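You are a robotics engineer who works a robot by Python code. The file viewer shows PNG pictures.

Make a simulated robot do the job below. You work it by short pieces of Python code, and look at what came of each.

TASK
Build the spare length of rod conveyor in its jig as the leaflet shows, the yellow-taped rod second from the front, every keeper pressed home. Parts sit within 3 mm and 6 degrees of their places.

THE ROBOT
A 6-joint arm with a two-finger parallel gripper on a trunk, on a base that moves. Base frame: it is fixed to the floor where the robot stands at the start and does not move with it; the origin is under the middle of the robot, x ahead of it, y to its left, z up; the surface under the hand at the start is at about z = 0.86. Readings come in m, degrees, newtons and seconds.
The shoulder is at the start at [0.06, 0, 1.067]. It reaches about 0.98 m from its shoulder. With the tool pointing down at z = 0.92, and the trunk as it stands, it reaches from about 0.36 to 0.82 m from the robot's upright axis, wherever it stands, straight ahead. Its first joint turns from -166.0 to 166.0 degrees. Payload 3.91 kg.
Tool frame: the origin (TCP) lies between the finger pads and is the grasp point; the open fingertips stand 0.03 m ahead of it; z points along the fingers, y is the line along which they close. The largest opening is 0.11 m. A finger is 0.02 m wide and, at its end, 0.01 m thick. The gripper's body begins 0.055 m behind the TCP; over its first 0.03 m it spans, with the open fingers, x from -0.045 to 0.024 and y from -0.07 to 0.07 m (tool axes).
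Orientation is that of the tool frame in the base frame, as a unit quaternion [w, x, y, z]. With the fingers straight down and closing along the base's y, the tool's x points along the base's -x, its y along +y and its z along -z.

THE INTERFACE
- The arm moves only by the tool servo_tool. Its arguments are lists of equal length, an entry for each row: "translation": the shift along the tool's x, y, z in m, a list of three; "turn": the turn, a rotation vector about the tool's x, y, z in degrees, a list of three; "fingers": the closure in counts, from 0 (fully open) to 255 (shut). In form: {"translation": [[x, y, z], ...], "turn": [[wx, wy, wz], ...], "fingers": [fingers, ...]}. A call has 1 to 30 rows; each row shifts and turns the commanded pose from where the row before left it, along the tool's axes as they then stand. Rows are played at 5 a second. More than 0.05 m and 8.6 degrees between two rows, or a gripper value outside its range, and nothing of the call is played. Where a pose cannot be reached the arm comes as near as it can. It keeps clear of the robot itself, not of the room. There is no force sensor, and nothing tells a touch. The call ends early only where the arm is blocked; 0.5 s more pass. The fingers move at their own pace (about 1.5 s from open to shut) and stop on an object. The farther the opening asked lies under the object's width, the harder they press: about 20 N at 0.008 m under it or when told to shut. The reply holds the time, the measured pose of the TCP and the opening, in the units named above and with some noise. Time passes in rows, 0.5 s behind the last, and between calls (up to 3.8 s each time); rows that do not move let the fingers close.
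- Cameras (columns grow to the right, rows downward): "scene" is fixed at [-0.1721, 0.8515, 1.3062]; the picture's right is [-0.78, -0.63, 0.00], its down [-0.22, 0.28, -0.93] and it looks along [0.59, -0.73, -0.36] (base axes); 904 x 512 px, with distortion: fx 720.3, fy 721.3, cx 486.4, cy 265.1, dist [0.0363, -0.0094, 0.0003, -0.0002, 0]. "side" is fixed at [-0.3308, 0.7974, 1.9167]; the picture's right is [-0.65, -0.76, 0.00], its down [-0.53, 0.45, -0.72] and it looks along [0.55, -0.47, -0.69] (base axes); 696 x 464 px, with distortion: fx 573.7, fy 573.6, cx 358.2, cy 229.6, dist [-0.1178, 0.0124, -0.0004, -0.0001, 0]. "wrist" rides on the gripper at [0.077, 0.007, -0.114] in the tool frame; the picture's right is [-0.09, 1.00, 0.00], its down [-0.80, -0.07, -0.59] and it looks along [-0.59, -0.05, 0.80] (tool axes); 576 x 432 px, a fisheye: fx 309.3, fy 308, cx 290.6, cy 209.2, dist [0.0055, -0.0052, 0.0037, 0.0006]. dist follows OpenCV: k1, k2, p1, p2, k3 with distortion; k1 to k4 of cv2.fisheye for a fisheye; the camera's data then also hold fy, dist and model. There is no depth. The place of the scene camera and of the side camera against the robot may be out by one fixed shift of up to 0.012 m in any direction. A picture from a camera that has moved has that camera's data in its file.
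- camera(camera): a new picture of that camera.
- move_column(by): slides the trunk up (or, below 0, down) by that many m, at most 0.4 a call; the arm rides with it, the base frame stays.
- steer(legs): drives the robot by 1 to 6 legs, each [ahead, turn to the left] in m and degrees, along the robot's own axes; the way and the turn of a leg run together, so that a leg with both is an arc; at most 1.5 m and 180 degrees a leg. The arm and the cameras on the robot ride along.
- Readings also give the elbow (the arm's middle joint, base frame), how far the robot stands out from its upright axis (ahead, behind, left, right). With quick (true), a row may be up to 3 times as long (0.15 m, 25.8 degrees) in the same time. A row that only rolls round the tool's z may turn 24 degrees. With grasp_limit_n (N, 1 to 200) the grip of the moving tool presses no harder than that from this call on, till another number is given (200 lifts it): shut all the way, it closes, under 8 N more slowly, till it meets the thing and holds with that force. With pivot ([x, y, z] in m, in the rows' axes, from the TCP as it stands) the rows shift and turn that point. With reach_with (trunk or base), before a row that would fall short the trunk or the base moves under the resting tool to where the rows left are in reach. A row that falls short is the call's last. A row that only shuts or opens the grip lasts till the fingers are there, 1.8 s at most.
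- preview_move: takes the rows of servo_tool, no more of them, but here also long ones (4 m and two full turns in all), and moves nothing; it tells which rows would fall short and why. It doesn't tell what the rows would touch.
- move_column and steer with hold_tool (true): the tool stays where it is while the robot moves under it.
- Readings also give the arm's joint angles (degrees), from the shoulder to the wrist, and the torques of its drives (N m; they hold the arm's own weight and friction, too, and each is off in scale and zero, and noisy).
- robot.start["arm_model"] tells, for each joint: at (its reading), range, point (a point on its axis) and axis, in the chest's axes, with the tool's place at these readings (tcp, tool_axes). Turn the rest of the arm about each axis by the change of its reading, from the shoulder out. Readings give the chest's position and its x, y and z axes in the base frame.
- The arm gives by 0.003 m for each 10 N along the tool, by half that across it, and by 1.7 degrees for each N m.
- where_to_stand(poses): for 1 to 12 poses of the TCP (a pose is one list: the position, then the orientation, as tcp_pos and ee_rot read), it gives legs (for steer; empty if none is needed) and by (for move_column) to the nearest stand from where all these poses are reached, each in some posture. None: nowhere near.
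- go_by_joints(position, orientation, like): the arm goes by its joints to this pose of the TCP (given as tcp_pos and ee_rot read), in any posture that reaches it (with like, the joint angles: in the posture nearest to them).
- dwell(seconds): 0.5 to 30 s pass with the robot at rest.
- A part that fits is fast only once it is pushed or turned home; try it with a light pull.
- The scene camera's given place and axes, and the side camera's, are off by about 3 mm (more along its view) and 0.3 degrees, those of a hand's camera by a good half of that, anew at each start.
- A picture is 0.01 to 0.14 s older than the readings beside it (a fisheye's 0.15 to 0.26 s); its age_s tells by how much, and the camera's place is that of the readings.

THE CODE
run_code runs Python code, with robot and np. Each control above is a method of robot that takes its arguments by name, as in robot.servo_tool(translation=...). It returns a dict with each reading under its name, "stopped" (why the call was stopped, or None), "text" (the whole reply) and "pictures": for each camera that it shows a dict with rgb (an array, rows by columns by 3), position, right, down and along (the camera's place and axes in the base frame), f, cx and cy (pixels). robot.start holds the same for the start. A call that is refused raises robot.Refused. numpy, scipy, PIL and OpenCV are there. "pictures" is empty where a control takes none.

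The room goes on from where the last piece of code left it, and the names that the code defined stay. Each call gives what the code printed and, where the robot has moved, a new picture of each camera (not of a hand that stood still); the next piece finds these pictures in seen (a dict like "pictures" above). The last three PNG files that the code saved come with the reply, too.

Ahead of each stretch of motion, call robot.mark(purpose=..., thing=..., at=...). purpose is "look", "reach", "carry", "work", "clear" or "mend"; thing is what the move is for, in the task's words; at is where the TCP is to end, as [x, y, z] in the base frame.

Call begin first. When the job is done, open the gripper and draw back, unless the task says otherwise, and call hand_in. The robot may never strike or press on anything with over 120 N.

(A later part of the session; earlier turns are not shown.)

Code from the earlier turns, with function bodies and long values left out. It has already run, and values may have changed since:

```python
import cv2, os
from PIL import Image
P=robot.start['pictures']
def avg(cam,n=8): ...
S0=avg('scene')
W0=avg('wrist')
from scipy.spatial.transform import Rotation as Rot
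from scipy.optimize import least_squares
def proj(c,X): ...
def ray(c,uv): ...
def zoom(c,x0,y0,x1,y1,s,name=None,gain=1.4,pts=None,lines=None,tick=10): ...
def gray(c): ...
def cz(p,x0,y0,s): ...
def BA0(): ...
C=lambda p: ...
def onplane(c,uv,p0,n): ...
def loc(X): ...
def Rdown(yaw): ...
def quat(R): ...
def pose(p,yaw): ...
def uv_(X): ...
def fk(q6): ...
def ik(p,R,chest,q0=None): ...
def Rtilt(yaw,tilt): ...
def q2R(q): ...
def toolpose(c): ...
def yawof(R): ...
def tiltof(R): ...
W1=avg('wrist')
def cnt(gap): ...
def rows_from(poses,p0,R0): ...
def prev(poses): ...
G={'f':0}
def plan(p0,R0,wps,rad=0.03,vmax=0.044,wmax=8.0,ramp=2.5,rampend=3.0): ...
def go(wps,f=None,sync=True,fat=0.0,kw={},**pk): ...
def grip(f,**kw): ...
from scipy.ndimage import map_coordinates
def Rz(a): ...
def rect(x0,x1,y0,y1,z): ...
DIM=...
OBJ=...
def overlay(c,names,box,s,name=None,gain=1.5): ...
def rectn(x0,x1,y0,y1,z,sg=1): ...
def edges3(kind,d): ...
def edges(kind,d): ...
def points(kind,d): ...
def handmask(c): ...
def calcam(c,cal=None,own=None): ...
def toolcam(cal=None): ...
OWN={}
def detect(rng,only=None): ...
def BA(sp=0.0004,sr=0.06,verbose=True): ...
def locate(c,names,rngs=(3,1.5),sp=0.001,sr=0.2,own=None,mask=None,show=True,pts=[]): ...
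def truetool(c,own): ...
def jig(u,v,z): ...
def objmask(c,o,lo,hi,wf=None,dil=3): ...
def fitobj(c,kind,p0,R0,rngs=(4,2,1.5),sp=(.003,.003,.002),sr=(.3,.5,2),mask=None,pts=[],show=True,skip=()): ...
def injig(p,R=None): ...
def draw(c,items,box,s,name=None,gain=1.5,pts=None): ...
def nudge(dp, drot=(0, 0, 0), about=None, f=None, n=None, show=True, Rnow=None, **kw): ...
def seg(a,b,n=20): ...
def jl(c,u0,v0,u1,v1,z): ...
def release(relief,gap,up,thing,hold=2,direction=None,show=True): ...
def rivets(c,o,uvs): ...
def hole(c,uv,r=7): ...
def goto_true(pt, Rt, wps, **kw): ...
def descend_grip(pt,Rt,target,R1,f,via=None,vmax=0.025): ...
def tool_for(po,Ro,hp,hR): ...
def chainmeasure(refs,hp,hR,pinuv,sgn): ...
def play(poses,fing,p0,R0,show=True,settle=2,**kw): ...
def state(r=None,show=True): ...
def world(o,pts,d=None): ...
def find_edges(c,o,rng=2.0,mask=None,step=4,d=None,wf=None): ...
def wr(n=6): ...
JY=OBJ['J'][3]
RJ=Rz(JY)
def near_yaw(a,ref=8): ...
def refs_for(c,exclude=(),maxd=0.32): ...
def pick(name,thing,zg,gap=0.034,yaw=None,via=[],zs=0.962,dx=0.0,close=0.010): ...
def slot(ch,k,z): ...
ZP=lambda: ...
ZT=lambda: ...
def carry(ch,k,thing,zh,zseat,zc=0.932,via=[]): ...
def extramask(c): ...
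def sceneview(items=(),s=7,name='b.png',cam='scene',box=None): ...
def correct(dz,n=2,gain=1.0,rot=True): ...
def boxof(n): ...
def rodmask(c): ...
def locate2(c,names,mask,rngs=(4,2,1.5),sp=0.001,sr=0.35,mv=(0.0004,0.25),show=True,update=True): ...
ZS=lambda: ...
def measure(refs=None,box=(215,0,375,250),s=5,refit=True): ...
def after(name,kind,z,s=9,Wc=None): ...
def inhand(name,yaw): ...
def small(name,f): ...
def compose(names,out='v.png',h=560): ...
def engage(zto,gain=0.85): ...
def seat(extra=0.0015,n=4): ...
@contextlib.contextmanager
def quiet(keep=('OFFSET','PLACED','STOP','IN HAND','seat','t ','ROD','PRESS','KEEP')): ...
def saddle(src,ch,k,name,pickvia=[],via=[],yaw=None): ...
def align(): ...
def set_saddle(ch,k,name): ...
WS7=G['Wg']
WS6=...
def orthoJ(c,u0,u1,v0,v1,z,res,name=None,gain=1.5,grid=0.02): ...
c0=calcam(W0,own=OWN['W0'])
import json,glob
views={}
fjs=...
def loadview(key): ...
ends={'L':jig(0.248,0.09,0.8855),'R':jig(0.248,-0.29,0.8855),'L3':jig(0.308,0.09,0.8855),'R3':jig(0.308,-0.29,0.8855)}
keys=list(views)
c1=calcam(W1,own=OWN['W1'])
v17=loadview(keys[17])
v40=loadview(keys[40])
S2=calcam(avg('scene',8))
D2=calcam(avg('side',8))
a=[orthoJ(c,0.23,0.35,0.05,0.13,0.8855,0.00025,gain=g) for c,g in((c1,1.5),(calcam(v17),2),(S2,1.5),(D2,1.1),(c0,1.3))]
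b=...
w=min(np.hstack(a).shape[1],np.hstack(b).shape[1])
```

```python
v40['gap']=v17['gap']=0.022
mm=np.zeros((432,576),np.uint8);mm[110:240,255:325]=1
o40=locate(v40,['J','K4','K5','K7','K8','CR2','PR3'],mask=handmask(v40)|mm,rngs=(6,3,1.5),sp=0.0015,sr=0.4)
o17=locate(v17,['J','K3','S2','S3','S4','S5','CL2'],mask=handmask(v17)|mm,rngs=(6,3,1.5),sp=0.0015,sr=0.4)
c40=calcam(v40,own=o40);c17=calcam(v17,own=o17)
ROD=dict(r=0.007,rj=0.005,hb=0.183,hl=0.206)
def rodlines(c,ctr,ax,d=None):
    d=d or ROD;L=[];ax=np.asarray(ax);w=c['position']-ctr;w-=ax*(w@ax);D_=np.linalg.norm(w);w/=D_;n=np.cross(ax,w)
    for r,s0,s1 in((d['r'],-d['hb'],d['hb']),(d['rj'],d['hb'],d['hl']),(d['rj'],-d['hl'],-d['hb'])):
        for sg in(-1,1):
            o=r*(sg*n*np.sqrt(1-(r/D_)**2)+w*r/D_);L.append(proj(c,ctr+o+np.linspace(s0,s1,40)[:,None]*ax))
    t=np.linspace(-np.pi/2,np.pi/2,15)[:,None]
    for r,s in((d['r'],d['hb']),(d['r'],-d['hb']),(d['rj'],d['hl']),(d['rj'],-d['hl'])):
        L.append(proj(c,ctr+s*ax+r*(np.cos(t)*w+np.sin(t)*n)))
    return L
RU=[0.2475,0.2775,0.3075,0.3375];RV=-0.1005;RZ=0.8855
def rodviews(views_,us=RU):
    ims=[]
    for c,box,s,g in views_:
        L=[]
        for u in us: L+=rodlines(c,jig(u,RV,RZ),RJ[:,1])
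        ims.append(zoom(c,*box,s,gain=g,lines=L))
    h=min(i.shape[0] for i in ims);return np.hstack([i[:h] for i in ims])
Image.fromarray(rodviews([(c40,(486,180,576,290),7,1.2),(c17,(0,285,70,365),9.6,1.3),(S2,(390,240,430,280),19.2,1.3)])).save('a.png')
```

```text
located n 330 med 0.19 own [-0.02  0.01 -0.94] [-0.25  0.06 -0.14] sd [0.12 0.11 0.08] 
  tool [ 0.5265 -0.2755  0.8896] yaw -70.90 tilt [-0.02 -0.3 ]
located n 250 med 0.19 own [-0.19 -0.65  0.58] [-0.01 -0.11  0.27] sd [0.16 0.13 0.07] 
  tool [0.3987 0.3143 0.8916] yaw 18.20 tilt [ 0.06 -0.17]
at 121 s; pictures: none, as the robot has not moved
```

View /workdir/runs/start0/a.png

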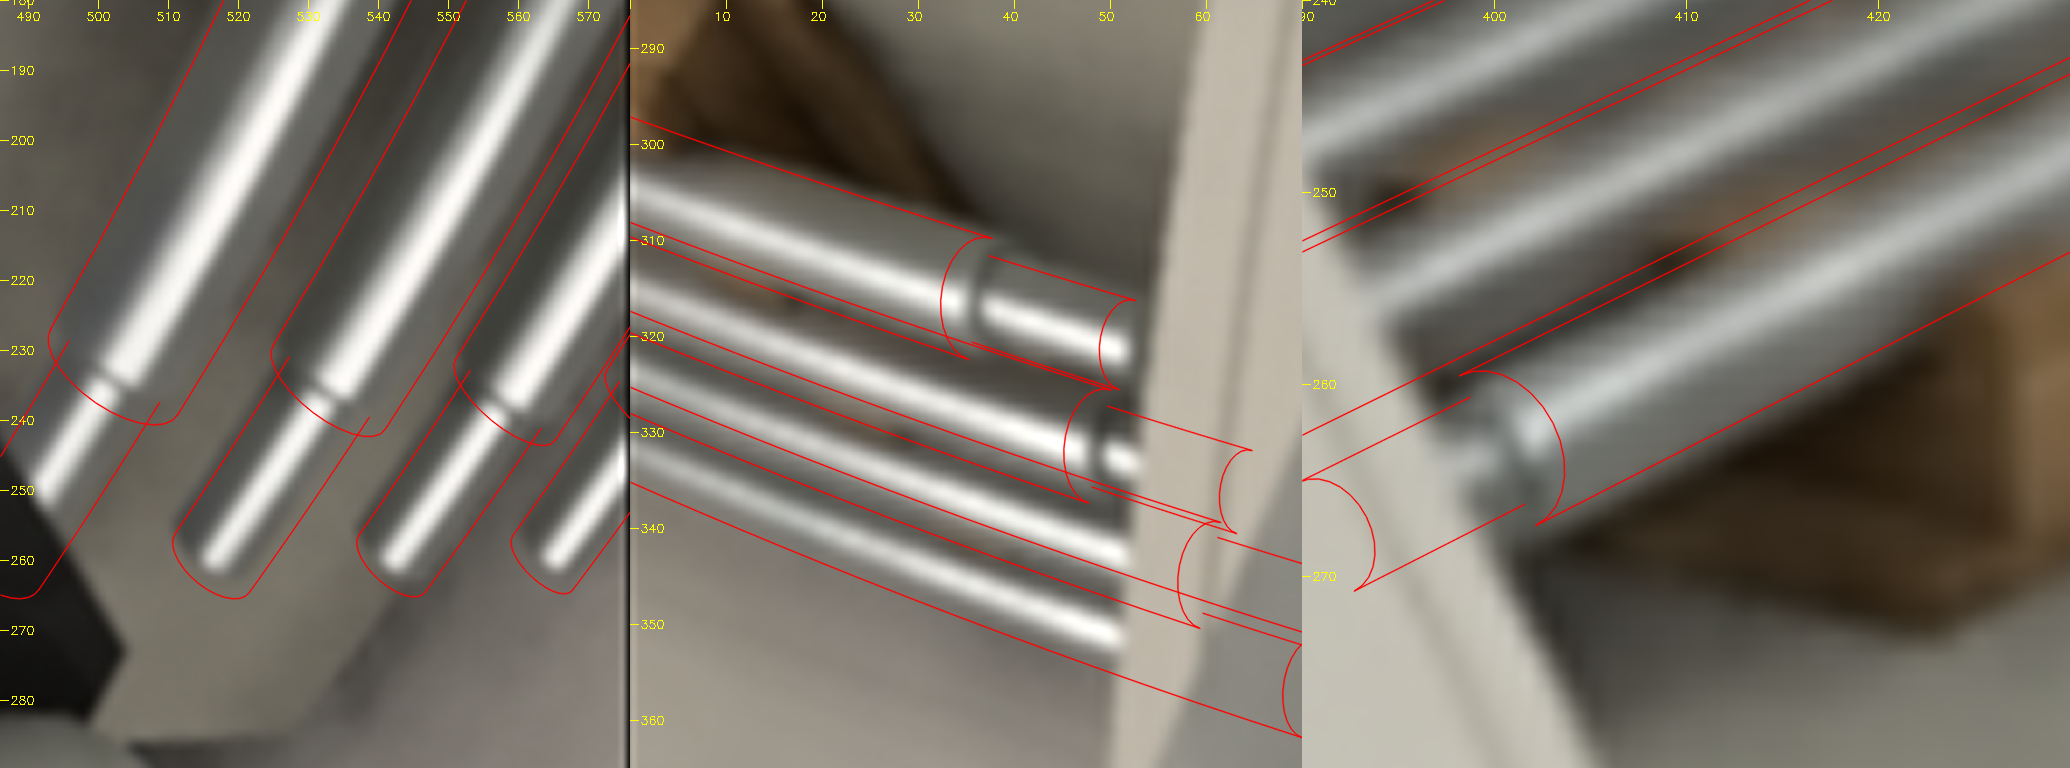

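```python
def rod_sil(c,ctr,ax,r,ss,rng=2.5,mask=None,thr=2.5):
    img=c['f32'];out=[];w=c['position']-ctr;w-=ax*(w@ax);D_=np.linalg.norm(w);w/=D_;n=np.cross(ax,w);H,Wd=img.shape[:2]
    for sg in(-1,1):
        o=r*(sg*n*np.sqrt(1-(r/D_)**2)+w*r/D_)
        for s in ss:
            X=ctr+o+s*ax;u=proj(c,X);tg=proj(c,X+ax*1e-4)-u;tg/=np.linalg.norm(tg);nr=np.array([-tg[1],tg[0]])
            if not(3<u[0]<Wd-4 and 3<u[1]<H-4) or (mask is not None and mask[int(u[1]),int(u[0])]): continue
            sv=np.arange(-rng-1,rng+1.01,0.25);Q=u+sv[:,None,None]*nr+np.array([-2,-1,0,1,2])[None,:,None]*tg
            pr=np.stack([map_coordinates(np.log(img[...,k]+8),[Q[...,1],Q[...,0]],order=1,mode='nearest').mean(1) for k in range(3)],1)
            g=np.linalg.norm(pr[4:]-pr[:-4],axis=1)*60;g=np.convolve(g,[.25,.5,.25],'same');sc=sv[2:-2];i=np.argmax(g[1:-1])+1
            if i<2 or i>len(g)-3 or g[i]<thr: continue
            ww=np.clip(g[max(0,i-5):i+6]-0.6*g[i],0,None);out.append(u+nr*(ww*sc[max(0,i-5):i+6]).sum()/ww.sum())
    return np.array(out).reshape(-1,2)
def raydist(c,rays,ctr,ax):
    n=np.cross(rays,ax);n/=np.linalg.norm(n,axis=1)[:,None];return np.abs(n@(ctr-c['position']))
def hitcyl(c,uv,ctr,ax,r):
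    d=ray(c,uv)[0];o=c['position']-ctr;dp=d-ax*(d@ax);op=o-ax*(o@ax);a=dp@dp;b=op@dp;t=(-b-np.sqrt(max(b*b-a*(op@op-r*r),0)))/a
    return (o+t*d)@ax
c7=calcam(WS7,own=locate(WS7,['J','PR3','PR2'],mask=handmask(WS7)|mm,sp=0.0008,sr=0.3))
VV=[(c40,handmask(v40)),(c17,handmask(v17)),(c7,handmask(WS7)),(c0,handmask(W0)),(S2,None)]
x=np.array([0.2475,0.030,0.8848,0.007,0.0]);
for it in range(3):
    ob=[]
    for vi,(c,m) in enumerate(VV):
        for k in range(4):
            if vi in(1,4) and k>0: continue
            ax=Rz(JY+np.degrees(x[4]))[:,1];ss=np.arange(-0.175,0.176,0.005)
            e=rod_sil(c,jig(x[0]+k*x[1],RV,x[2]),ax,x[3],ss,rng=2.5 if it==0 else 1.5,mask=m)
            if len(e): ob.append((vi,k,ray(c,e),c['f']/np.linalg.norm(c['position']-jig(x[0],RV,x[2]))))
    def f(x):
        ax=Rz(JY+np.degrees(x[4]))[:,1];f.r=[(raydist(VV[vi][0],rs,jig(x[0]+k*x[1],RV,x[2]),ax)-x[3])*1000 for vi,k,rs,sc in ob]
        return np.concatenate(f.r)
    x=least_squares(f,x,loss='cauchy',f_scale=0.3,x_scale=0.001).x
print(x*1000,[(vi,k,len(r),round(np.median(np.abs(r)),2)) for (vi,k,_,_),r in zip(ob,f.r)])
ax=Rz(JY+np.degrees(x[4]))[:,1];ct=lambda k:jig(x[0]+k*x[1],RV,x[2])
print('R shoulders',[round((hitcyl(c40,cz(p,486,180,7),ct(k),ax,x[3])+RV)*1000,1) for k,p in((0,(116,384)),(1,(331,396)),(2,(509,404)))])
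print('R ends',[round((hitcyl(c40,cz(p,486,180,7),ct(k),ax,0.005)+RV)*1000,1) for k,p in((1,(209,570)),(2,(388,571)),(3,(550,570)))])
print('L shoulders',[round((hitcyl(c17,cz((p[0]-630,p[1]),0,285,9.6),ct(k),ax,x[3])+RV)*1000,1) for k,p in((0,(968,304)),(1,(1089,454)))],(hitcyl(S2,cz((1518-1302,437),390,240,19.2),ct(0),ax,x[3])+RV)*1000)
print('L end',(hitcyl(c17,cz((1130-630,350),0,285,9.6),ct(0),ax,0.005)+RV)*1000)
XR=x.copy()
```

```text
located n 55 med 0.25 own [ 0.31 -0.78 -0.86] [-0.   -0.12  0.21] sd [0.66 0.71 0.67] 
  tool [ 0.5628 -0.0853  0.8893] yaw -43.19 tilt [ 0.21 -0.12]
[252.5768  30.5984 880.7623   6.0124   4.2577] [(0, 0, 20, np.float64(0.11)), (0, 1, 11, np.float64(0.45)), (0, 2, 5, np.float64(1.04)), (1, 0, 19, np.float64(0.2)), (2, 0, 22, np.float64(0.13)), (2, 1, 22, np.float64(0.13)), (2, 2, 24, np.float64(0.24)), (2, 3, 17, np.float64(1.01)), (3, 0, 94, np.float64(0.28)), (3, 1, 79, np.float64(0.24)), (3, 2, 84, np.float64(0.47)), (3, 3, 61, np.float64(1.16)), (4, 0, 123, np.float64(0.76))]
R shoulders [np.float64(-285.3), np.float64(-285.1), np.float64(-284.7)]
R ends [np.float64(-309.2), np.float64(-309.3), np.float64(-308.6)]
L shoulders [np.float64(79.9), np.float64(79.8)] 78.941483937885
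L end 104.68905924060373
at 121 s; pictures: none, as the robot has not moved
```

```python
ROD.update(r=0.006,rj=0.0045,hb=0.1825,hl=0.207)
def rodviews(views_,us,z,v,yaw=0):
    ims=[]
    for c,box,s,g in views_:
        L=[]
        for u in us: L+=rodlines(c,jig(u,v,z),Rz(JY+yaw)[:,1])
        ims.append(zoom(c,*box,s,gain=g,lines=L,tick=20))
    h=min(i.shape[0] for i in ims);return np.hstack([i[:h] for i in ims])
us=XR[0]+XR[1]*np.arange(4)
Image.fromarray(rodviews([(c7,(380,40,576,280),3,2.0),(c40,(486,170,576,290),6,1.4)],us,XR[2],-0.1025,np.degrees(XR[4]))).save('a.png')
Image.fromarray(rodviews([(S2,(390,195,520,280),6,1.4),(c0,(300,160,390,245),6,1.4)],us,XR[2],-0.1025,np.degrees(XR[4]))).save('b.png')
```

```text
at 121 s; pictures: a.png, b.png
```

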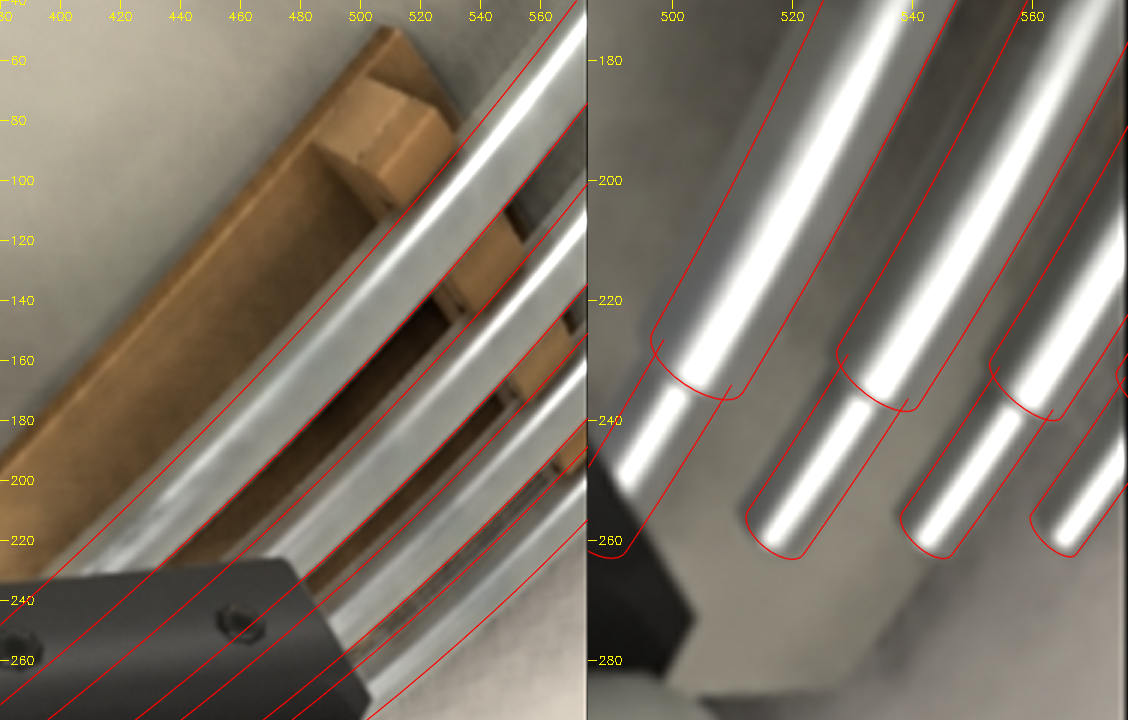

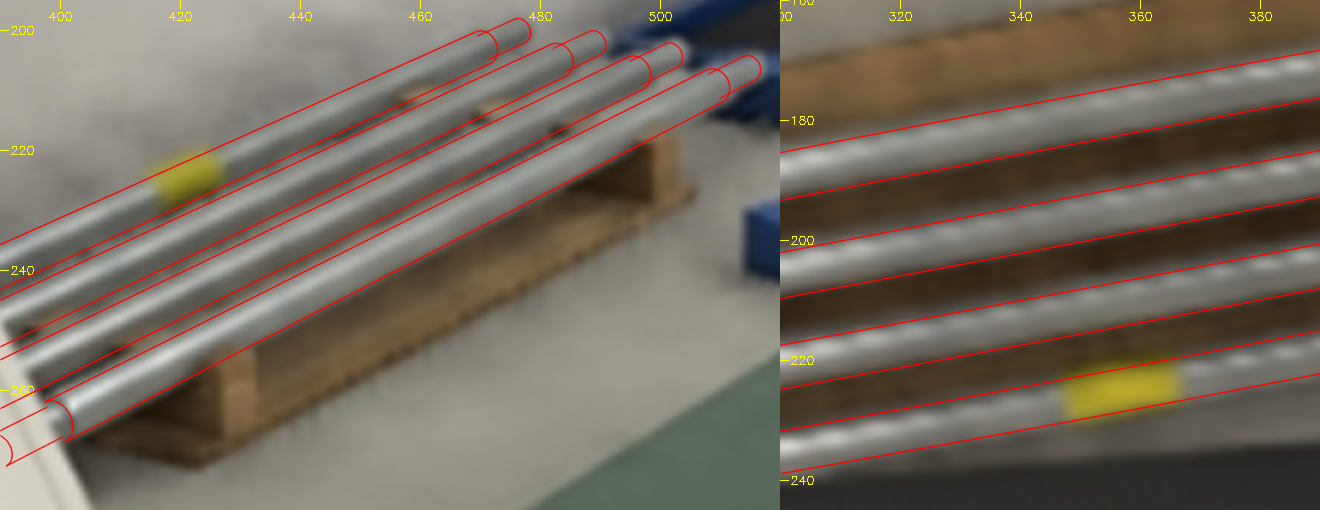

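```python
ROD.update(r=0.007,rj=0.005,hb=0.183,hl=0.207);RV=-0.1004;RZ=0.883
RU=[0.2495,0.2795,0.3095,0.3395]
t=jig(RU[0],RV,0.904)
robot.mark(purpose='reach',thing='rod',at=[float(x) for x in t])
p,R=G.pop('true')
goto_true(p,R,[(t+[0,0,0.068],Rdown(JY+90)),(t+[0,0,0.036],Rdown(JY+90))],f=cnt(0.020),rad=0.03)
WR=wr(8);c=calcam(WR);print(refs_for(c))
own=locate2(WR,refs_for(c),handmask(WR),update=False);cR=calcam(WR,own=own);G['true']=truetool(WR,own);print(injig(G['true'][0]))
L=[]
for u in RU: L+=rodlines(cR,jig(u,RV,RZ),RJ[:,1])
zoom(cR,60,0,576,250,2.9,'a.png',lines=L,tick=20,gain=1.4)
for uv in ((83,289),(503,273),(57,375),(540,365)):
    t_=toolcam();print(onplane(t_,uv,[0.024,0,0],np.array([1.,0,0])))
```

```text
t 124.8 stopped None tcp [0.6329, -0.0883, 0.9401] yaw 98.03 tilt [-0.24 -0.1 ] gap 0.0197 
  q [8.3, 33.7, 0.0, 80.2, -0.1, 66.1, -106.2] tau [0.18, -17.57, 0.1, -11.03, 0.11, 0.23, -0.53]
  rows 17 err mm [-0.99  0.99  0.1 ] deg [-0.1   0.24  0.09]
['J', 'CR2', 'PR3']
located {'J': (18, 0.1)} 
  own [ 1.23 -0.91  0.12] [ 0.11 -0.14 -0.12] sd [0.64 0.67 0.92] tool [ 0.6338 -0.0896  0.9404] yaw 97.89 tilt [-0.05  0.05]
  moved {}
[ 0.2502 -0.1002  0.9404]
[ 0.024  -0.0535 -0.0709]
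[ 0.024   0.0529 -0.0731]
[ 0.024  -0.0489 -0.0966]
[ 0.024   0.0506 -0.0979]
at 125 s; pictures: scene, wrist, side, a.png
```

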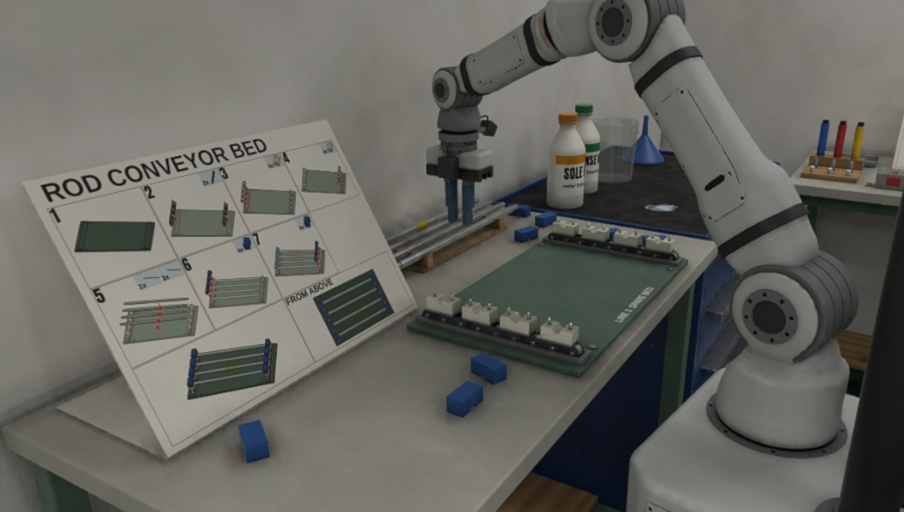

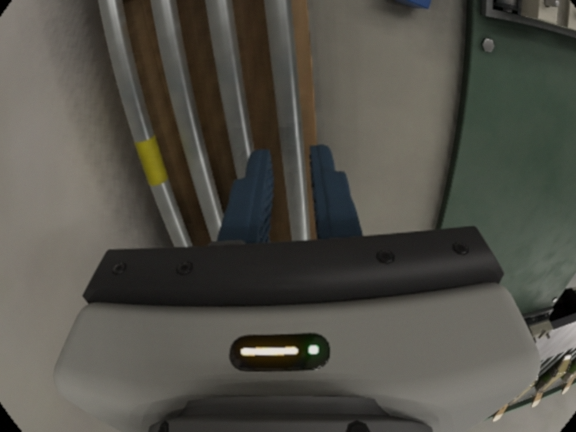

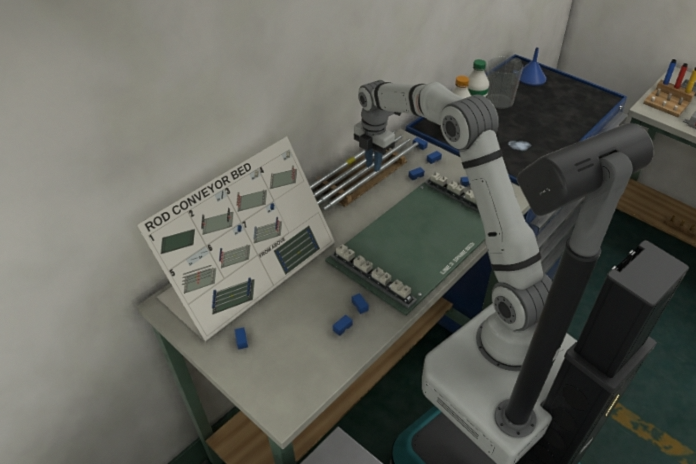

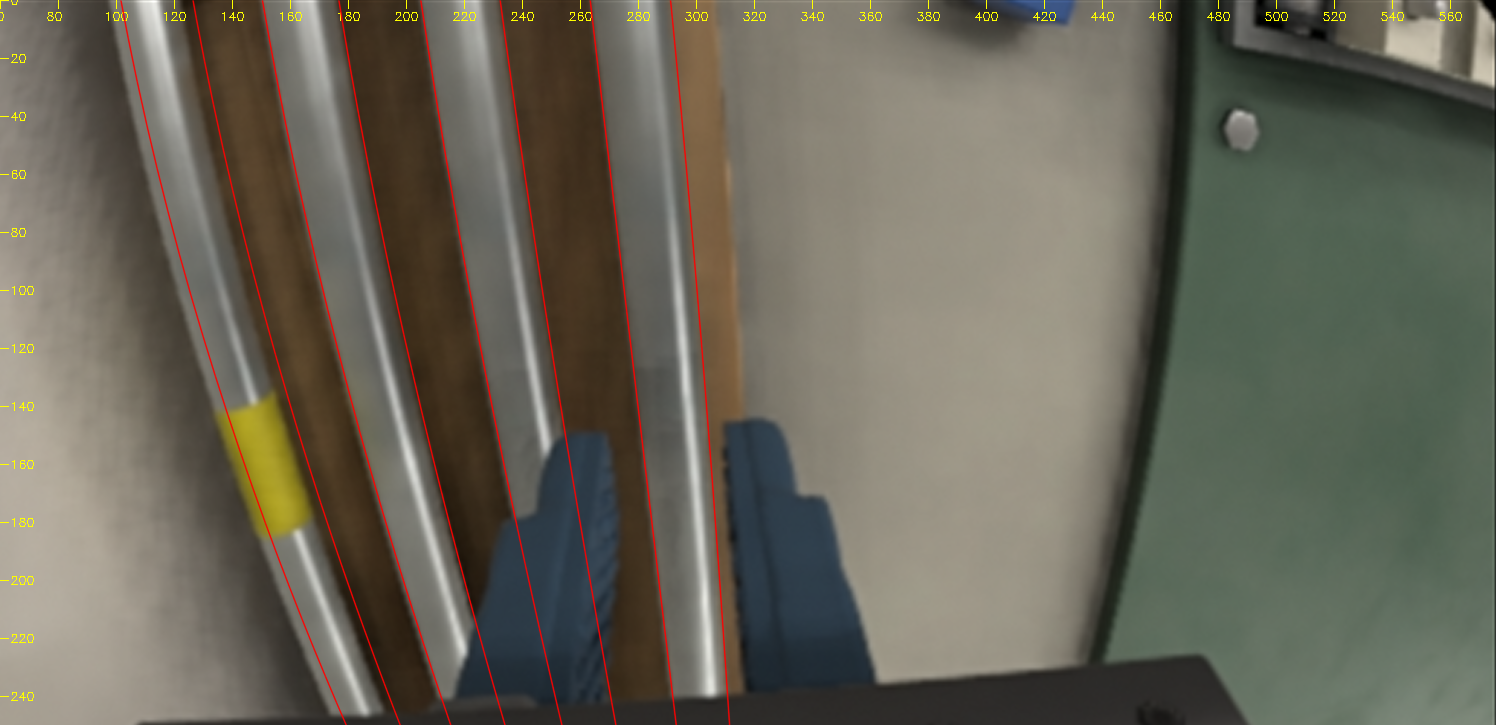

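```python
def rod_sil(c,ctr,ax,r,ss,rng=2.5,mask=None,thr=2.0):
    f_=c['f32'];img=(f_[...,0]-f_[...,2])/(f_.mean(2)+25)*100;lum=f_.mean(2)
    out=[];w=c['position']-ctr;w-=ax*(w@ax);D_=np.linalg.norm(w);w/=D_;n=np.cross(ax,w);H,Wd=img.shape[:2]
    for sg in(-1,1):
        o=r*(sg*n*np.sqrt(1-(r/D_)**2)+w*r/D_)
        for s in ss:
            X=ctr+o+s*ax;u=proj(c,X);tg=proj(c,X+ax*1e-4)-u;tg/=np.linalg.norm(tg);nr=np.array([-tg[1],tg[0]])
            if (proj(c,X+o*0.01)-u)@nr<0: nr=-nr
            if not(3<u[0]<Wd-4 and 3<u[1]<H-4) or (mask is not None and mask[int(u[1]),int(u[0])]): continue
            sv=np.arange(-rng-1,rng+1.01,0.25);Q=u+sv[:,None,None]*nr+np.array([-2,-1,0,1,2])[None,:,None]*tg
            pc_=map_coordinates(img,[Q[...,1],Q[...,0]],order=1,mode='nearest').mean(1)
            if pc_[-4:].mean()-pc_[:4].mean()<8: continue
            pr=map_coordinates(f_[...,2],[Q[...,1],Q[...,0]],order=1,mode='nearest').mean(1)
            g=-(pr[4:]-pr[:-4]);g=np.convolve(g,[.25,.5,.25],'same');sc=sv[2:-2];i=np.argmax(g[1:-1])+1
            if i<2 or i>len(g)-3 or g[i]<thr: continue
            ww=np.clip(g[max(0,i-5):i+6]-0.6*g[i],0,None);out.append(u+nr*(ww*sc[max(0,i-5):i+6]).sum()/ww.sum())
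    return np.array(out).reshape(-1,2)
VV=[(cR,handmask(WR)),(c7,handmask(WS7)),(c0,handmask(W0))]
x=np.array([0.2498,0.280,0.3105,0.341,0.8835,0.0067,0.0]);
for it in range(3):
    ob=[]
    for vi,(c,m) in enumerate(VV):
        for k in range(4):
            ax=Rz(JY+np.degrees(x[6]))[:,1]
            e=rod_sil(c,jig(x[k],RV,x[4]),ax,x[5],np.arange(-0.10,0.101,0.004),rng=(3 if vi<2 else 1.5) if it==0 else 1.5,mask=m)
            if len(e): ob.append((vi,k,ray(c,e)))
    def f(x):
        ax=Rz(JY+np.degrees(x[6]))[:,1];f.r=[(raydist(VV[vi][0],rs,jig(x[k],RV,x[4]),ax)-x[5])*1000 for vi,k,rs in ob]
        return np.concatenate([r*(1 if vi==0 else 0.5) for r,(vi,_,_) in zip(f.r,ob)])
    x=least_squares(f,x,loss='cauchy',f_scale=0.3,x_scale=0.001).x
print(x*1000,[(vi,k,len(r),float(round(np.median(np.abs(r)),2))) for (vi,k,_),r in zip(ob,f.r)])
XR=x.copy();ax=Rz(JY+np.degrees(x[6]))[:,1];ct=lambda k:jig(x[k],RV,x[4])
def tape_center(c,ctr,ax,r):
    w=c['position']-ctr;w-=ax*(w@ax);w/=np.linalg.norm(w);n=np.cross(ax,w);ss=np.arange(-0.03,0.03,0.0001);f_=c['f32'];y=(f_[...,0]+f_[...,1])/2-f_[...,2];pr=0
    for t in(-.5,-.25,0,.25,.5):
        u=proj(c,ctr+ss[:,None]*ax+r*(np.cos(t)*w+np.sin(t)*n));pr=pr+map_coordinates(y,[u[:,1],u[:,0]],order=1)
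    i=np.where(pr>(pr.max()+np.percentile(pr,10))/2)[0];return ss[i[0]],ss[i[-1]]
for c in(cR,c0,S2,D2):
    a,b=tape_center(c,ct(3),ax,x[5]+0.0003);print('tape',round((RV+(a+b)/2)*1000,1),round((b-a)*1000,1))
print('R shoulders',[float(round((hitcyl(c40,cz(p,486,180,7),ct(k),ax,x[5])+RV)*1000,1)) for k,p in((0,(116,384)),(1,(331,396)),(2,(509,404)))])
print('L shoulders',[float(round((hitcyl(c17,cz((p[0]-630,p[1]),0,285,9.6),ct(k),ax,x[5])+RV)*1000,1)) for k,p in((0,(968,304)),(1,(1089,454)))],(hitcyl(S2,cz((1518-1302,437),390,240,19.2),ct(0),ax,x[5])+RV)*1000)
ROD['r']=x[5]
Image.fromarray(rodviews([(cR,(80,0,340,240),2.7,1.4),(c7,(380,40,576,280),2.7,2.0)],x[:4],x[4],RV,np.degrees(x[6]))).save('a.png')
```

```text
[249.8103 280.228  310.647  343.3612 881.623    6.9766  -2.1201] [(0, 0, 69, 0.09), (0, 1, 49, 0.05), (0, 2, 68, 0.04), (0, 3, 54, 0.03), (1, 0, 35, 0.08), (1, 1, 23, 0.23), (1, 2, 12, 0.38), (2, 0, 40, 0.25), (2, 1, 42, 0.14), (2, 2, 45, 0.16), (2, 3, 4, 2.2)]
tape -99.8 32.0
tape -100.2 30.8
tape -101.1 31.4
tape -100.9 30.0
R shoulders [-283.2, -283.2, -282.9]
L shoulders [82.6, 82.4] 81.96945878268743
at 125 s; pictures: a.png
```

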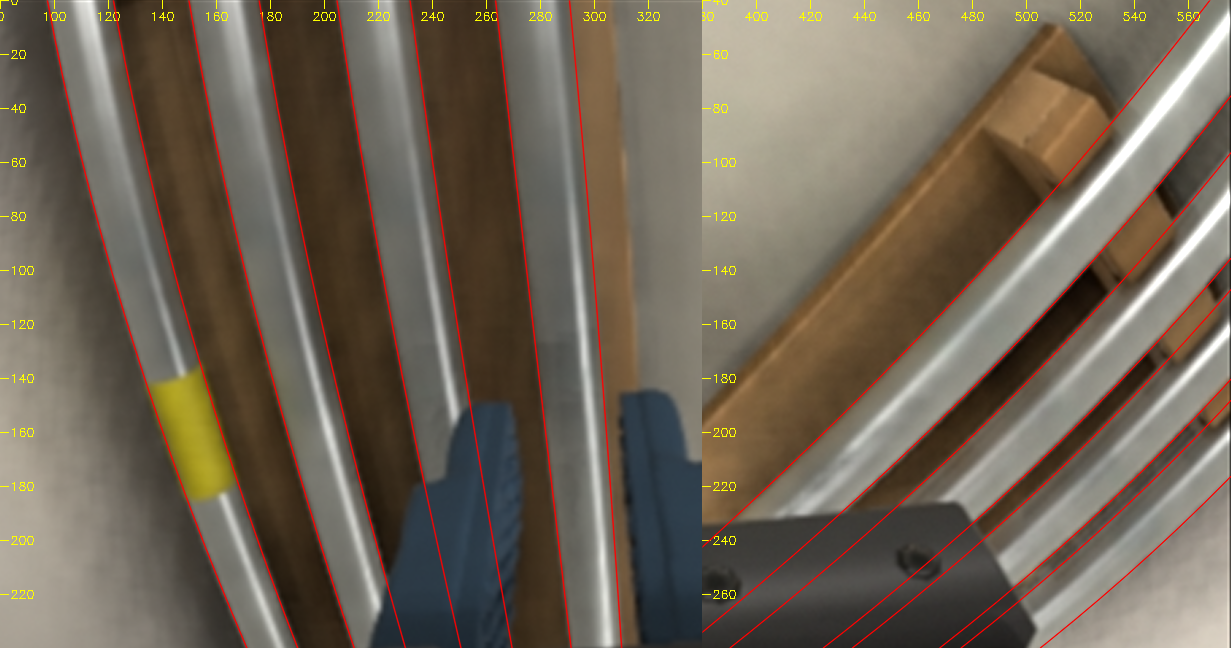

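```python
ROD.update(r=0.007,rj=0.005,hb=0.1828,hl=0.207);RZ=XR[4];RU=list(XR[:4]);RYAW=-0.05
def rackloc(Wc,ks,tape=True,sp=0.0012,sr=0.3):
    own=np.zeros(6);ax=Rz(JY+RYAW)[:,1];m=handmask(Wc)
    for it,rng in enumerate((5,2,1.5)):
        c=calcam(Wc,own=own);ob=[]
        for k in ks:
            e=rod_sil(c,jig(RU[k],RV,RZS[k]),ax,0.007,np.arange(-0.10,0.101,0.004),rng=rng,mask=m)
            if len(e): ob.append((k,e))
        tp=[]
        if tape:
            ctr=jig(RU[3],RV,RZS[3]);a,b=tape_center(c,ctr,ax,0.0073);w=c['position']-ctr;w-=ax*(w@ax);w/=np.linalg.norm(w)
            if 0.028<b-a<0.034:
                for s,s0 in((a,-(b-a)/2),(b,(b-a)/2)): tp.append((proj(c,ctr+s*ax+0.0073*w),s0))
        def f(x):
            q=calcam(Wc,own=x);r=[x/([sp]*3+[np.radians(sr)]*3)];f.r=[]
            for k,e in ob:
                d=(raydist(q,ray(q,e),jig(RU[k],RV,RZS[k]),ax)-0.007)*1000;f.r.append((k,len(d),float(round(np.median(np.abs(d)),2))));r.append(np.sign(d)*np.sqrt(np.log1p((d/0.2)**2))*0.5)
            for u,s0 in tp: r.append([(hitcyl(q,u,ctr,ax,0.0073)-s0)/0.0003])
            return np.concatenate(r)
        own=least_squares(f,own,x_scale=0.001).x
    f(own);p,R=truetool(Wc,own);print('ROD loc',f.r,'tape',len(tp),'tool in jig',np.round(injig(p)*1000,1),'yaw %.2f'%(yawof(R)-JY),np.round(tiltof(R),2));return own
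RZS=[RZ]*4
own=rackloc(WR,[0,1,2,3]);pt,Rt=truetool(WR,own)
descend_grip(pt,Rt,jig(RU[0],RV,RZ+0.021),Rdown(JY+90+RYAW),cnt(0.003),vmax=0.015)
Wg=wr();own=rackloc(Wg,[1,2,3]);pg,Rg=truetool(Wg,own);c=calcam(Wg,own=own)
Image.fromarray(rodviews([(c,(40,0,380,245),2.4,1.4)],RU,RZ,RV,RYAW)).save('a.png')
```

```text
ROD loc [(0, 10, 0.08), (1, 2, 0.09), (2, 1, 0.05), (3, 5, 0.19)] tape 2 tool in jig [248.1 -99.6 938.1] yaw 89.79 [-0.46 -0.17]
t 127.0 stopped None tcp [0.6348, -0.0906, 0.9059] yaw 97.87 tilt [0.31 0.18] gap 0.0129 
  q [8.6, 35.4, 0.0, 82.7, 0.3, 61.6, -106.6] tau [0.15, -17.55, -0.05, -11.26, 0.12, 0.17, -0.54]
  rows 9 err mm [ 0.6  -1.35  3.28] deg [ 0.18 -0.31 -0.03]
ROD loc [(1, 43, 0.04), (2, 66, 0.03), (3, 31, 0.04)] tape 2 tool in jig [ 250.9 -102.5  905.4] yaw 89.83 [0.31 0.16]
at 127 s; pictures: scene, wrist, side, a.png
```

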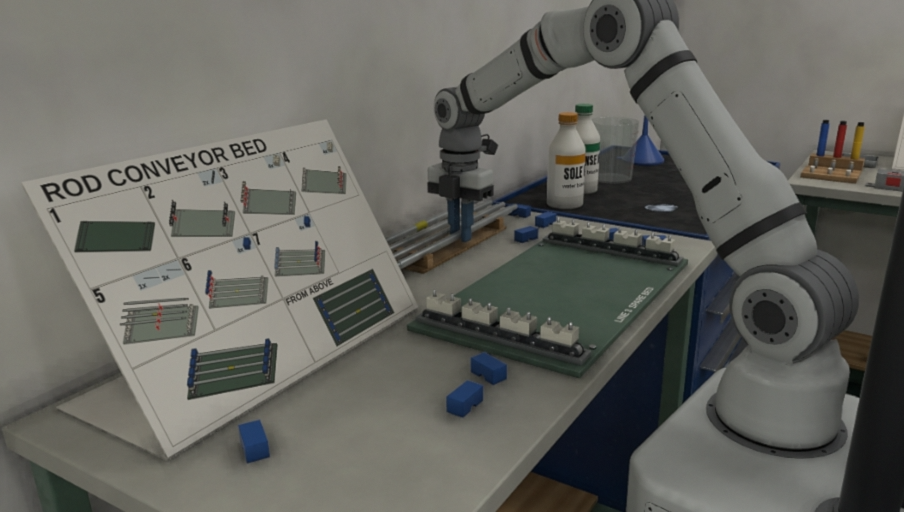

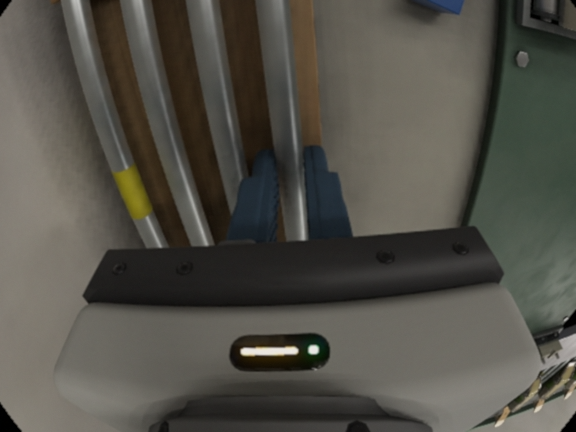

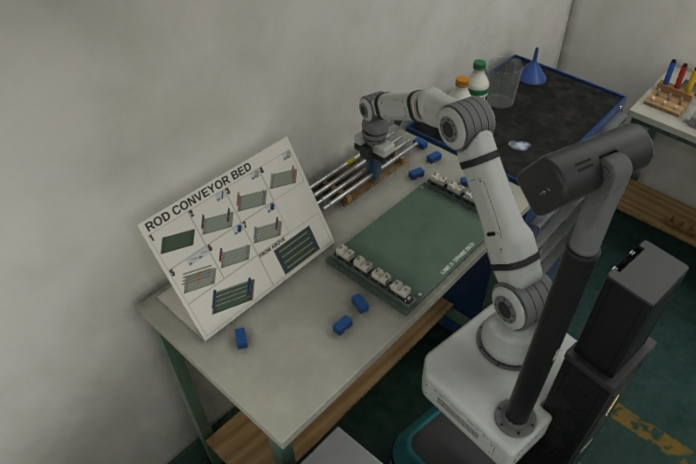

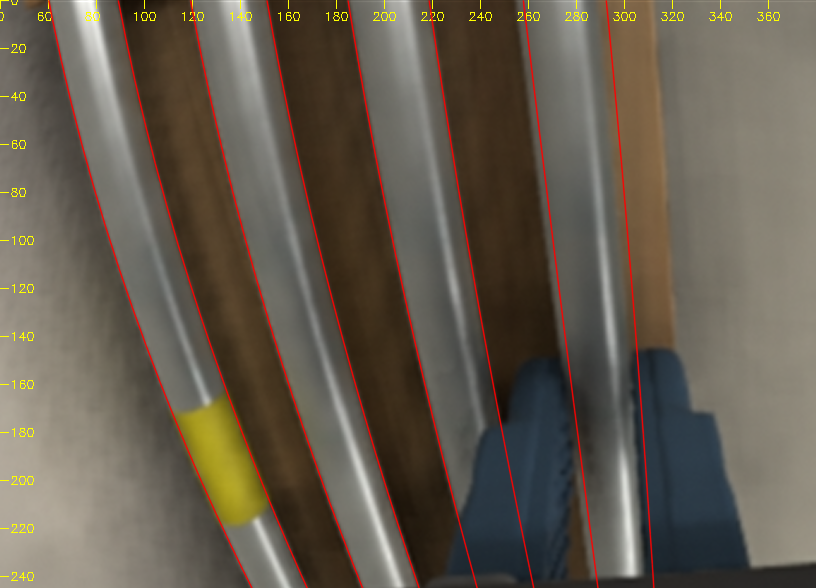

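```python
import inspect
def rackloc(Wc,ks,tape=True,sp=0.0012,sr=0.3):
    own=np.zeros(6);ax=Rz(JY+RYAW)[:,1];m=handmask(Wc)
    for it,(rng,scl) in enumerate(((6,1.5),(3,0.6),(2,0.3),(1.5,0.2))):
        c=calcam(Wc,own=own);ob=[]
        for k in ks:
            e=rod_sil(c,jig(RU[k],RV,RZS[k]),ax,0.007,np.arange(-0.10,0.101,0.004),rng=rng,mask=m)
            if len(e): ob.append((k,e))
        tp=[]
        if tape and it>0:
            ctr=jig(RU[3],RV,RZS[3]);a,b=tape_center(c,ctr,ax,0.0073);w=c['position']-ctr;w-=ax*(w@ax);w/=np.linalg.norm(w)
            if 0.028<b-a<0.034:
                for s,s0 in((a,-(b-a)/2),(b,(b-a)/2)): tp.append((proj(c,ctr+s*ax+0.0073*w),s0))
        def f(x):
            q=calcam(Wc,own=x);r=[x/([sp]*3+[np.radians(sr)]*3)];f.r=[]
            for k,e in ob:
                d=(raydist(q,ray(q,e),jig(RU[k],RV,RZS[k]),ax)-0.007)*1000;f.r.append((k,len(d),float(round(np.median(np.abs(d)),2))));r.append(np.sign(d)*np.sqrt(np.log1p((d/scl)**2))*0.5*scl/0.2)
            for u,s0 in tp: r.append([(hitcyl(q,u,ctr,ax,0.0073)-s0)/0.0003])
            return np.concatenate(r)
        own=least_squares(f,own,x_scale=0.001).x
    f(own);p,R=truetool(Wc,own);print('ROD loc',f.r,'tape',len(tp),'tool in jig',np.round(injig(p)*1000,1),'yaw %.2f'%(yawof(R)-JY),np.round(tiltof(R),2));return own
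rackloc(WR,[0,1,2,3]);own=rackloc(Wg,[1,2,3]);pg,Rg=truetool(Wg,own)
def rod_inhand(k,pg,Rg):
    hp=Rg.T@(jig(RU[k],RV,RZS[k])-pg);hp[1]=0;ha=Rg.T@RJ[:,1];ha[1]=0;ha/=np.linalg.norm(ha);G.update(rp=hp,ra=ha);print('ROD in hand',hp*1000,ha)
def rodslot(k,z):
    a=world(OBJ['PL%d'%k],[0,0,0]);b=world(OBJ['PR%d'%k],[0,0,0]);c=(a+b)/2;c[2]=z;d=a-b;d[2]=0;return c,d/np.linalg.norm(d),np.linalg.norm(d)
def rod_tool(c,d):
    R0=Rdown(JY+90);Q=Rot.align_vectors([d],[R0@G['ra']])[0].as_matrix();R=Q@R0;return c-R@G['rp'],R
def rod_carry(k,pg,Rg,thing='rod',zh=0.914):
    c,d,L=rodslot(k,zh);pT,RT=rod_tool(c,d);print('ROD slot',injig(c)*1000,'saddle distance',L*1000)
    robot.mark(purpose='carry',thing=thing,at=[float(x) for x in pT+[0,0,0.9027-zh]])
    zc=0.942+G['rp'][2];uj=injig(pT)[0]
    via=jig(0.135,-0.075,zc) if k==3 else jig(0.135,-0.08,zc)
    goto_true(pg,Rg,[(pg+[0,0,0.05],Rg),(via,RT),(np.r_[pT[:2],zc],RT),(pT,RT)],rad=0.03,vmax=0.035,rampend=3.5)
    G['rk']=k
rod_inhand(0,pg,Rg)
for k in range(4): print(k,injig(rodslot(k,0)[0])*1000,rodslot(k,0)[2]*1000)
rod_carry(3,pg,Rg)
def rod_look(k=None,items=None):
    k=G['rk'] if k is None else k;p,R=state(show=False);ctr=p+R@G['rp'];ax=R@G['ra']
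    if items is not None: ctr,ax=items
    c,d,L=rodslot(k,0.9027);print('ROD by readings: offset',np.round(RJ.T@(ctr-c)*1000,2),'axis',np.round(np.degrees(RJ.T@(ax-d)),2))
    Sx=calcam(avg('scene',8));Dx=calcam(avg('side',8));ims=[];G['Sx'],G['Dx']=Sx,Dx
    for cam,n,h,s in((Sx,'PL%d'%k,24,10),(Sx,'PR%d'%k,16,15),(Dx,'PL%d'%k,15,16)):
        u=proj(cam,world(OBJ[n],[0,0,0.018]));Ls=rodlines(cam,ctr,ax)+[proj(cam,world(OBJ[n],np.array([a,b]))) for a,b in edges('S',DIM)]
        box=(u[0]-h,u[1]-h*.8,u[0]+h,u[1]+h*.8)
        ims.append(np.vstack([zoom(cam,*box,s,gain=1.5,tick=0)[:380,:478],zoom(cam,*box,s,gain=1.5,lines=Ls,tick=10)[:380,:478]]))
    Image.fromarray(np.hstack(ims)).save('a.png')
rod_look()
```

```text
ROD loc [(0, 73, 0.08), (1, 49, 0.05), (2, 69, 0.04), (3, 53, 0.04)] tape 2 tool in jig [ 250.2 -100.7  940.2] yaw 90.00 [-0.01 -0.04]
ROD loc [(1, 43, 0.05), (2, 66, 0.03), (3, 31, 0.04)] tape 2 tool in jig [ 250.9 -102.5  905.4] yaw 89.83 [0.31 0.17]
ROD in hand [-2.054   0.     23.7596] [-1.      0.      0.0021]
0 [-87.0441  -0.0276   0.    ] 390.4054853840678
1 [-28.6643  -0.1839   0.    ] 390.36016504047177
2 [29.5573 -0.6898  0.    ] 389.3943791134247
3 [87.4019 -0.8223  0.    ] 389.66503816748263
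ROD slot [ 87.4019  -0.8223 914.    ] saddle distance 389.66503816748263
t 129.8 stopped None tcp [0.4609, -0.0148, 0.9332] yaw 98.35 tilt [0.4  0.11] gap 0.0129 
  q [2.1, 10.3, 0.0, 117.1, 0.3, 52.2, -100.7] tau [0.04, -10.1, 0.02, -10.87, 0.03, 0.15, -0.58]
  rows 13 err mm [ 1.01  0.35 -4.56] deg [-0.01 -0.42  0.29]
ROD by readings: offset [1.21 0.18 6.74] axis [-0.29 -0.   -0.07]
at 130 s; pictures: scene, wrist, side, a.png
```

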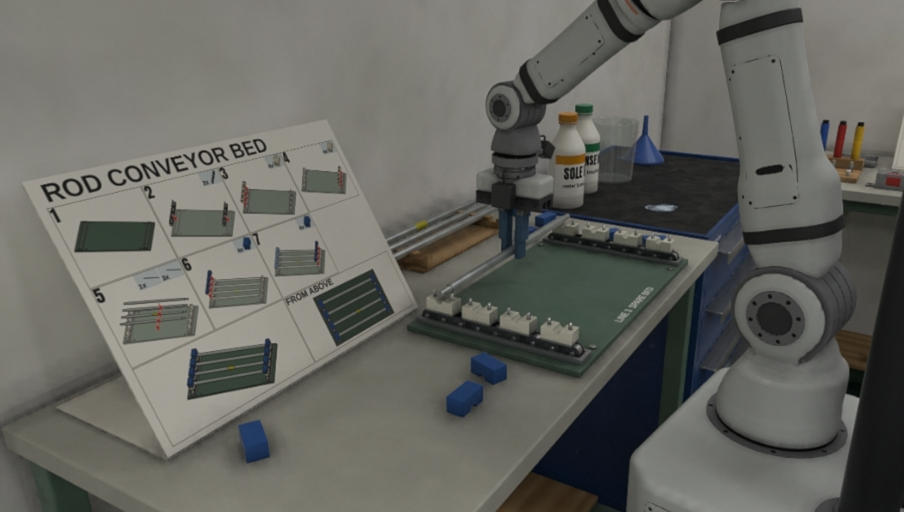

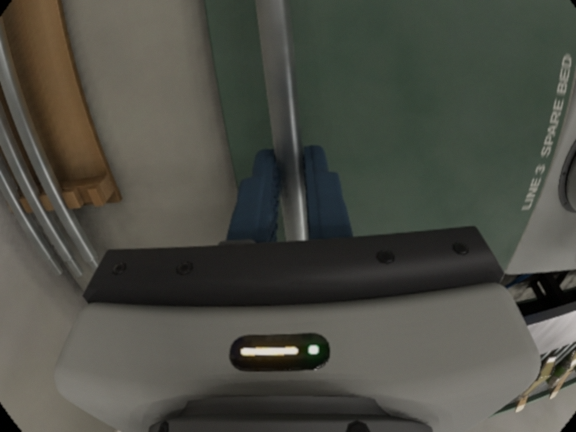

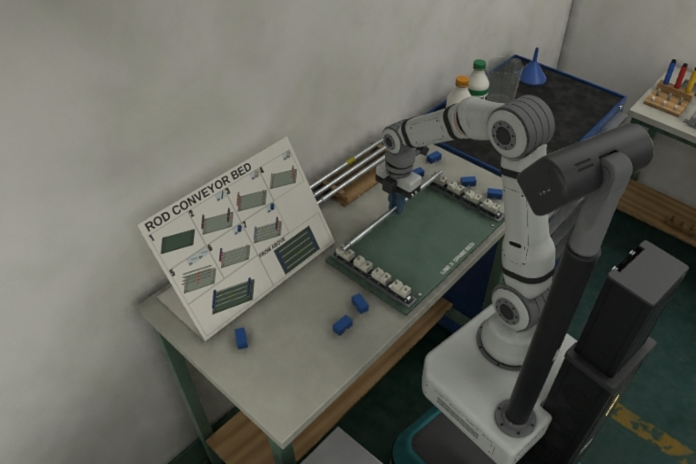

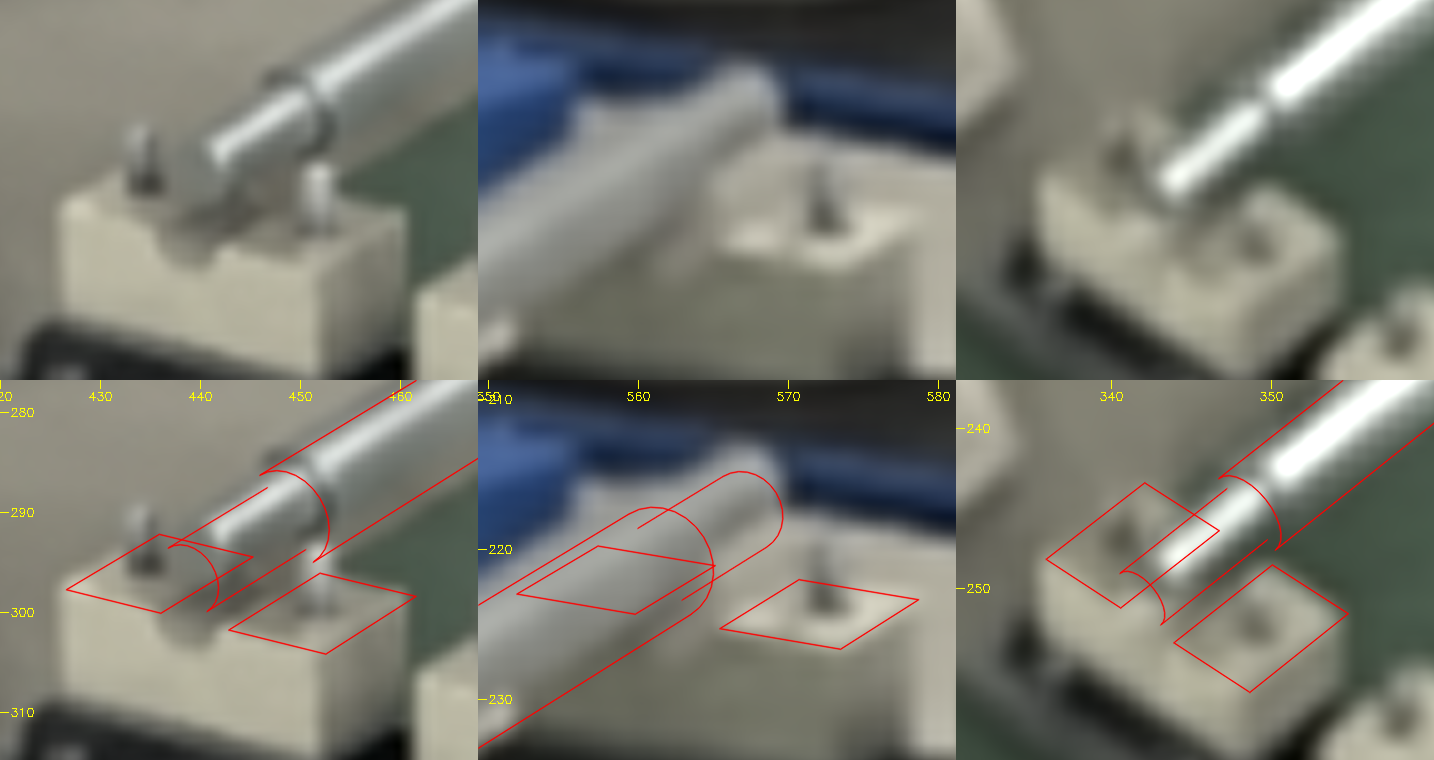

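```python
views={}
for fjs in sorted(glob.glob('pics/*_wrist.json')):
    j=json.load(open(fjs));key=tuple(np.round(j['position'],4));views.setdefault(key,[]).append(fjs)
keys=list(views)
def findview(p):
    best=None
    for key in keys:
        j=json.load(open(views[key][0]));c=dict(P['wrist']);c.update({k:np.array(j[k]) for k in('position','right','down','along')})
        d=np.linalg.norm(toolpose(c)[0]-p)
        if best is None or d<best[0]: best=(d,key)
    print(best);return loadview(best[1])
ZPL=DIM['zt']+DIM['fl']
lu=np.arange(-0.128,-0.092,0.0005);lv=np.arange(-0.085,0.085,0.0005);LU,LV=np.meshgrid(lu,lv,indexing='ij')
LX=np.stack([LU,LV,np.zeros_like(LU)],-1)@RJ.T+[OBJ['J'][1],OBJ['J'][2],ZPL]
def labelimg(c):
    uv=proj(c,LX);g=gray(c);im=map_coordinates(g,[uv[...,1],uv[...,0]],order=1,mode='constant',cval=np.nan);return im
T_=[]
for p,refs in(((0.2577,0.1562,0.9616),['J','K1','K2','PL0','PL1','PL2','CL2']),((0.3129,-0.2303,0.9626),['J','K8','PR0','PR1','PR2','CR2']),((0.3191,0.164,0.9648),['J','K1','K2','PL1','PL2','CL2'])):
    v=findview(np.array(p))
    with quiet(()): o=locate2(v,refs,handmask(v),update=False,sp=0.0015,mv=(0.0003,0.1))
    T_.append(labelimg(calcam(v,own=o)))
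T_.append(labelimg(calcam(S0)));Wn=wr(8);T_.append(labelimg(calcam(Wn)))
Image.fromarray(cv2.resize(np.vstack([np.nan_to_num(t/np.nanmax(t)*255)[::-1,::-1] for t in T_]).astype(np.uint8),None,fx=2.5,fy=2.0,interpolation=cv2.INTER_CUBIC)).save('a.png')
```

```text
(np.float64(0.003011374810405564), (np.float64(0.1804), np.float64(0.1491), np.float64(1.0743)))

(np.float64(0.0010258350747408469), (np.float64(0.2347), np.float64(-0.2344), np.float64(1.0767)))

(np.float64(0.0015881143240304317), (np.float64(0.2401), np.float64(0.1604), np.float64(1.0789)))
at 130 s; pictures: a.png
```

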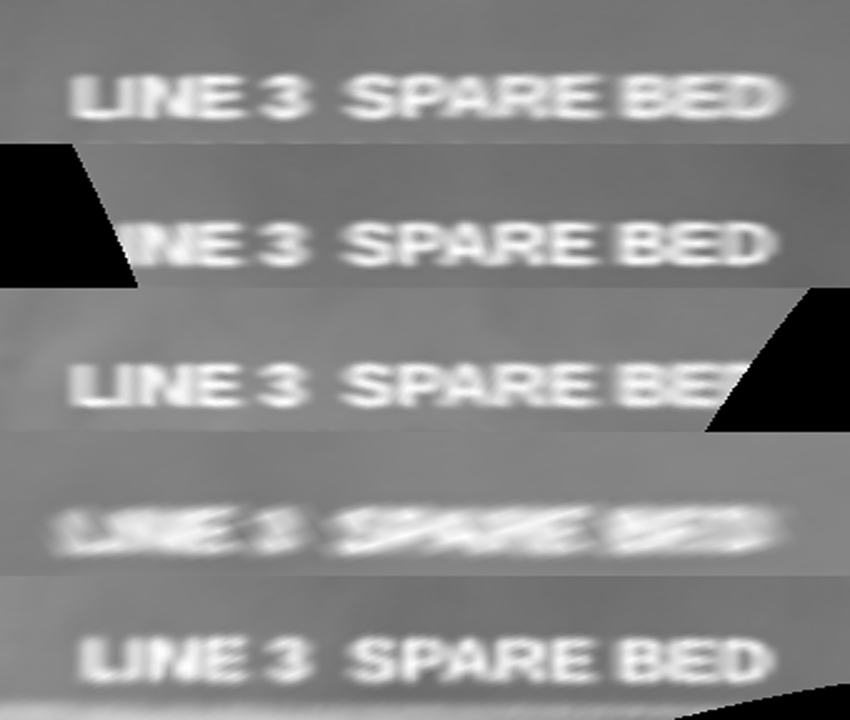

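```python
G.pop('true',None)
nudge(RJ@[-0.0008,0,-0.0115],[0,0,-0.25],n=4)
rod_look(items=(rodslot(3,0.9027)[0],rodslot(3,0)[1]))
```

```text
t 131.1 stopped None tcp [0.4587, -0.0141, 0.9257] yaw 98.35 tilt [0.31 0.19] gap 0.0129 
  q [2.1, 10.9, 0.0, 117.9, 0.3, 50.8, -100.5] tau [-0.13, -10.16, 0.05, -10.65, -0.13, 0.32, -0.67]
  rows 6 err mm [-1.41  0.81  4.  ] deg [0.08 0.09 0.25]
ROD by readings: offset [0. 0. 0.] axis [0. 0. 0.]
at 131 s; pictures: scene, wrist, side, a.png
```

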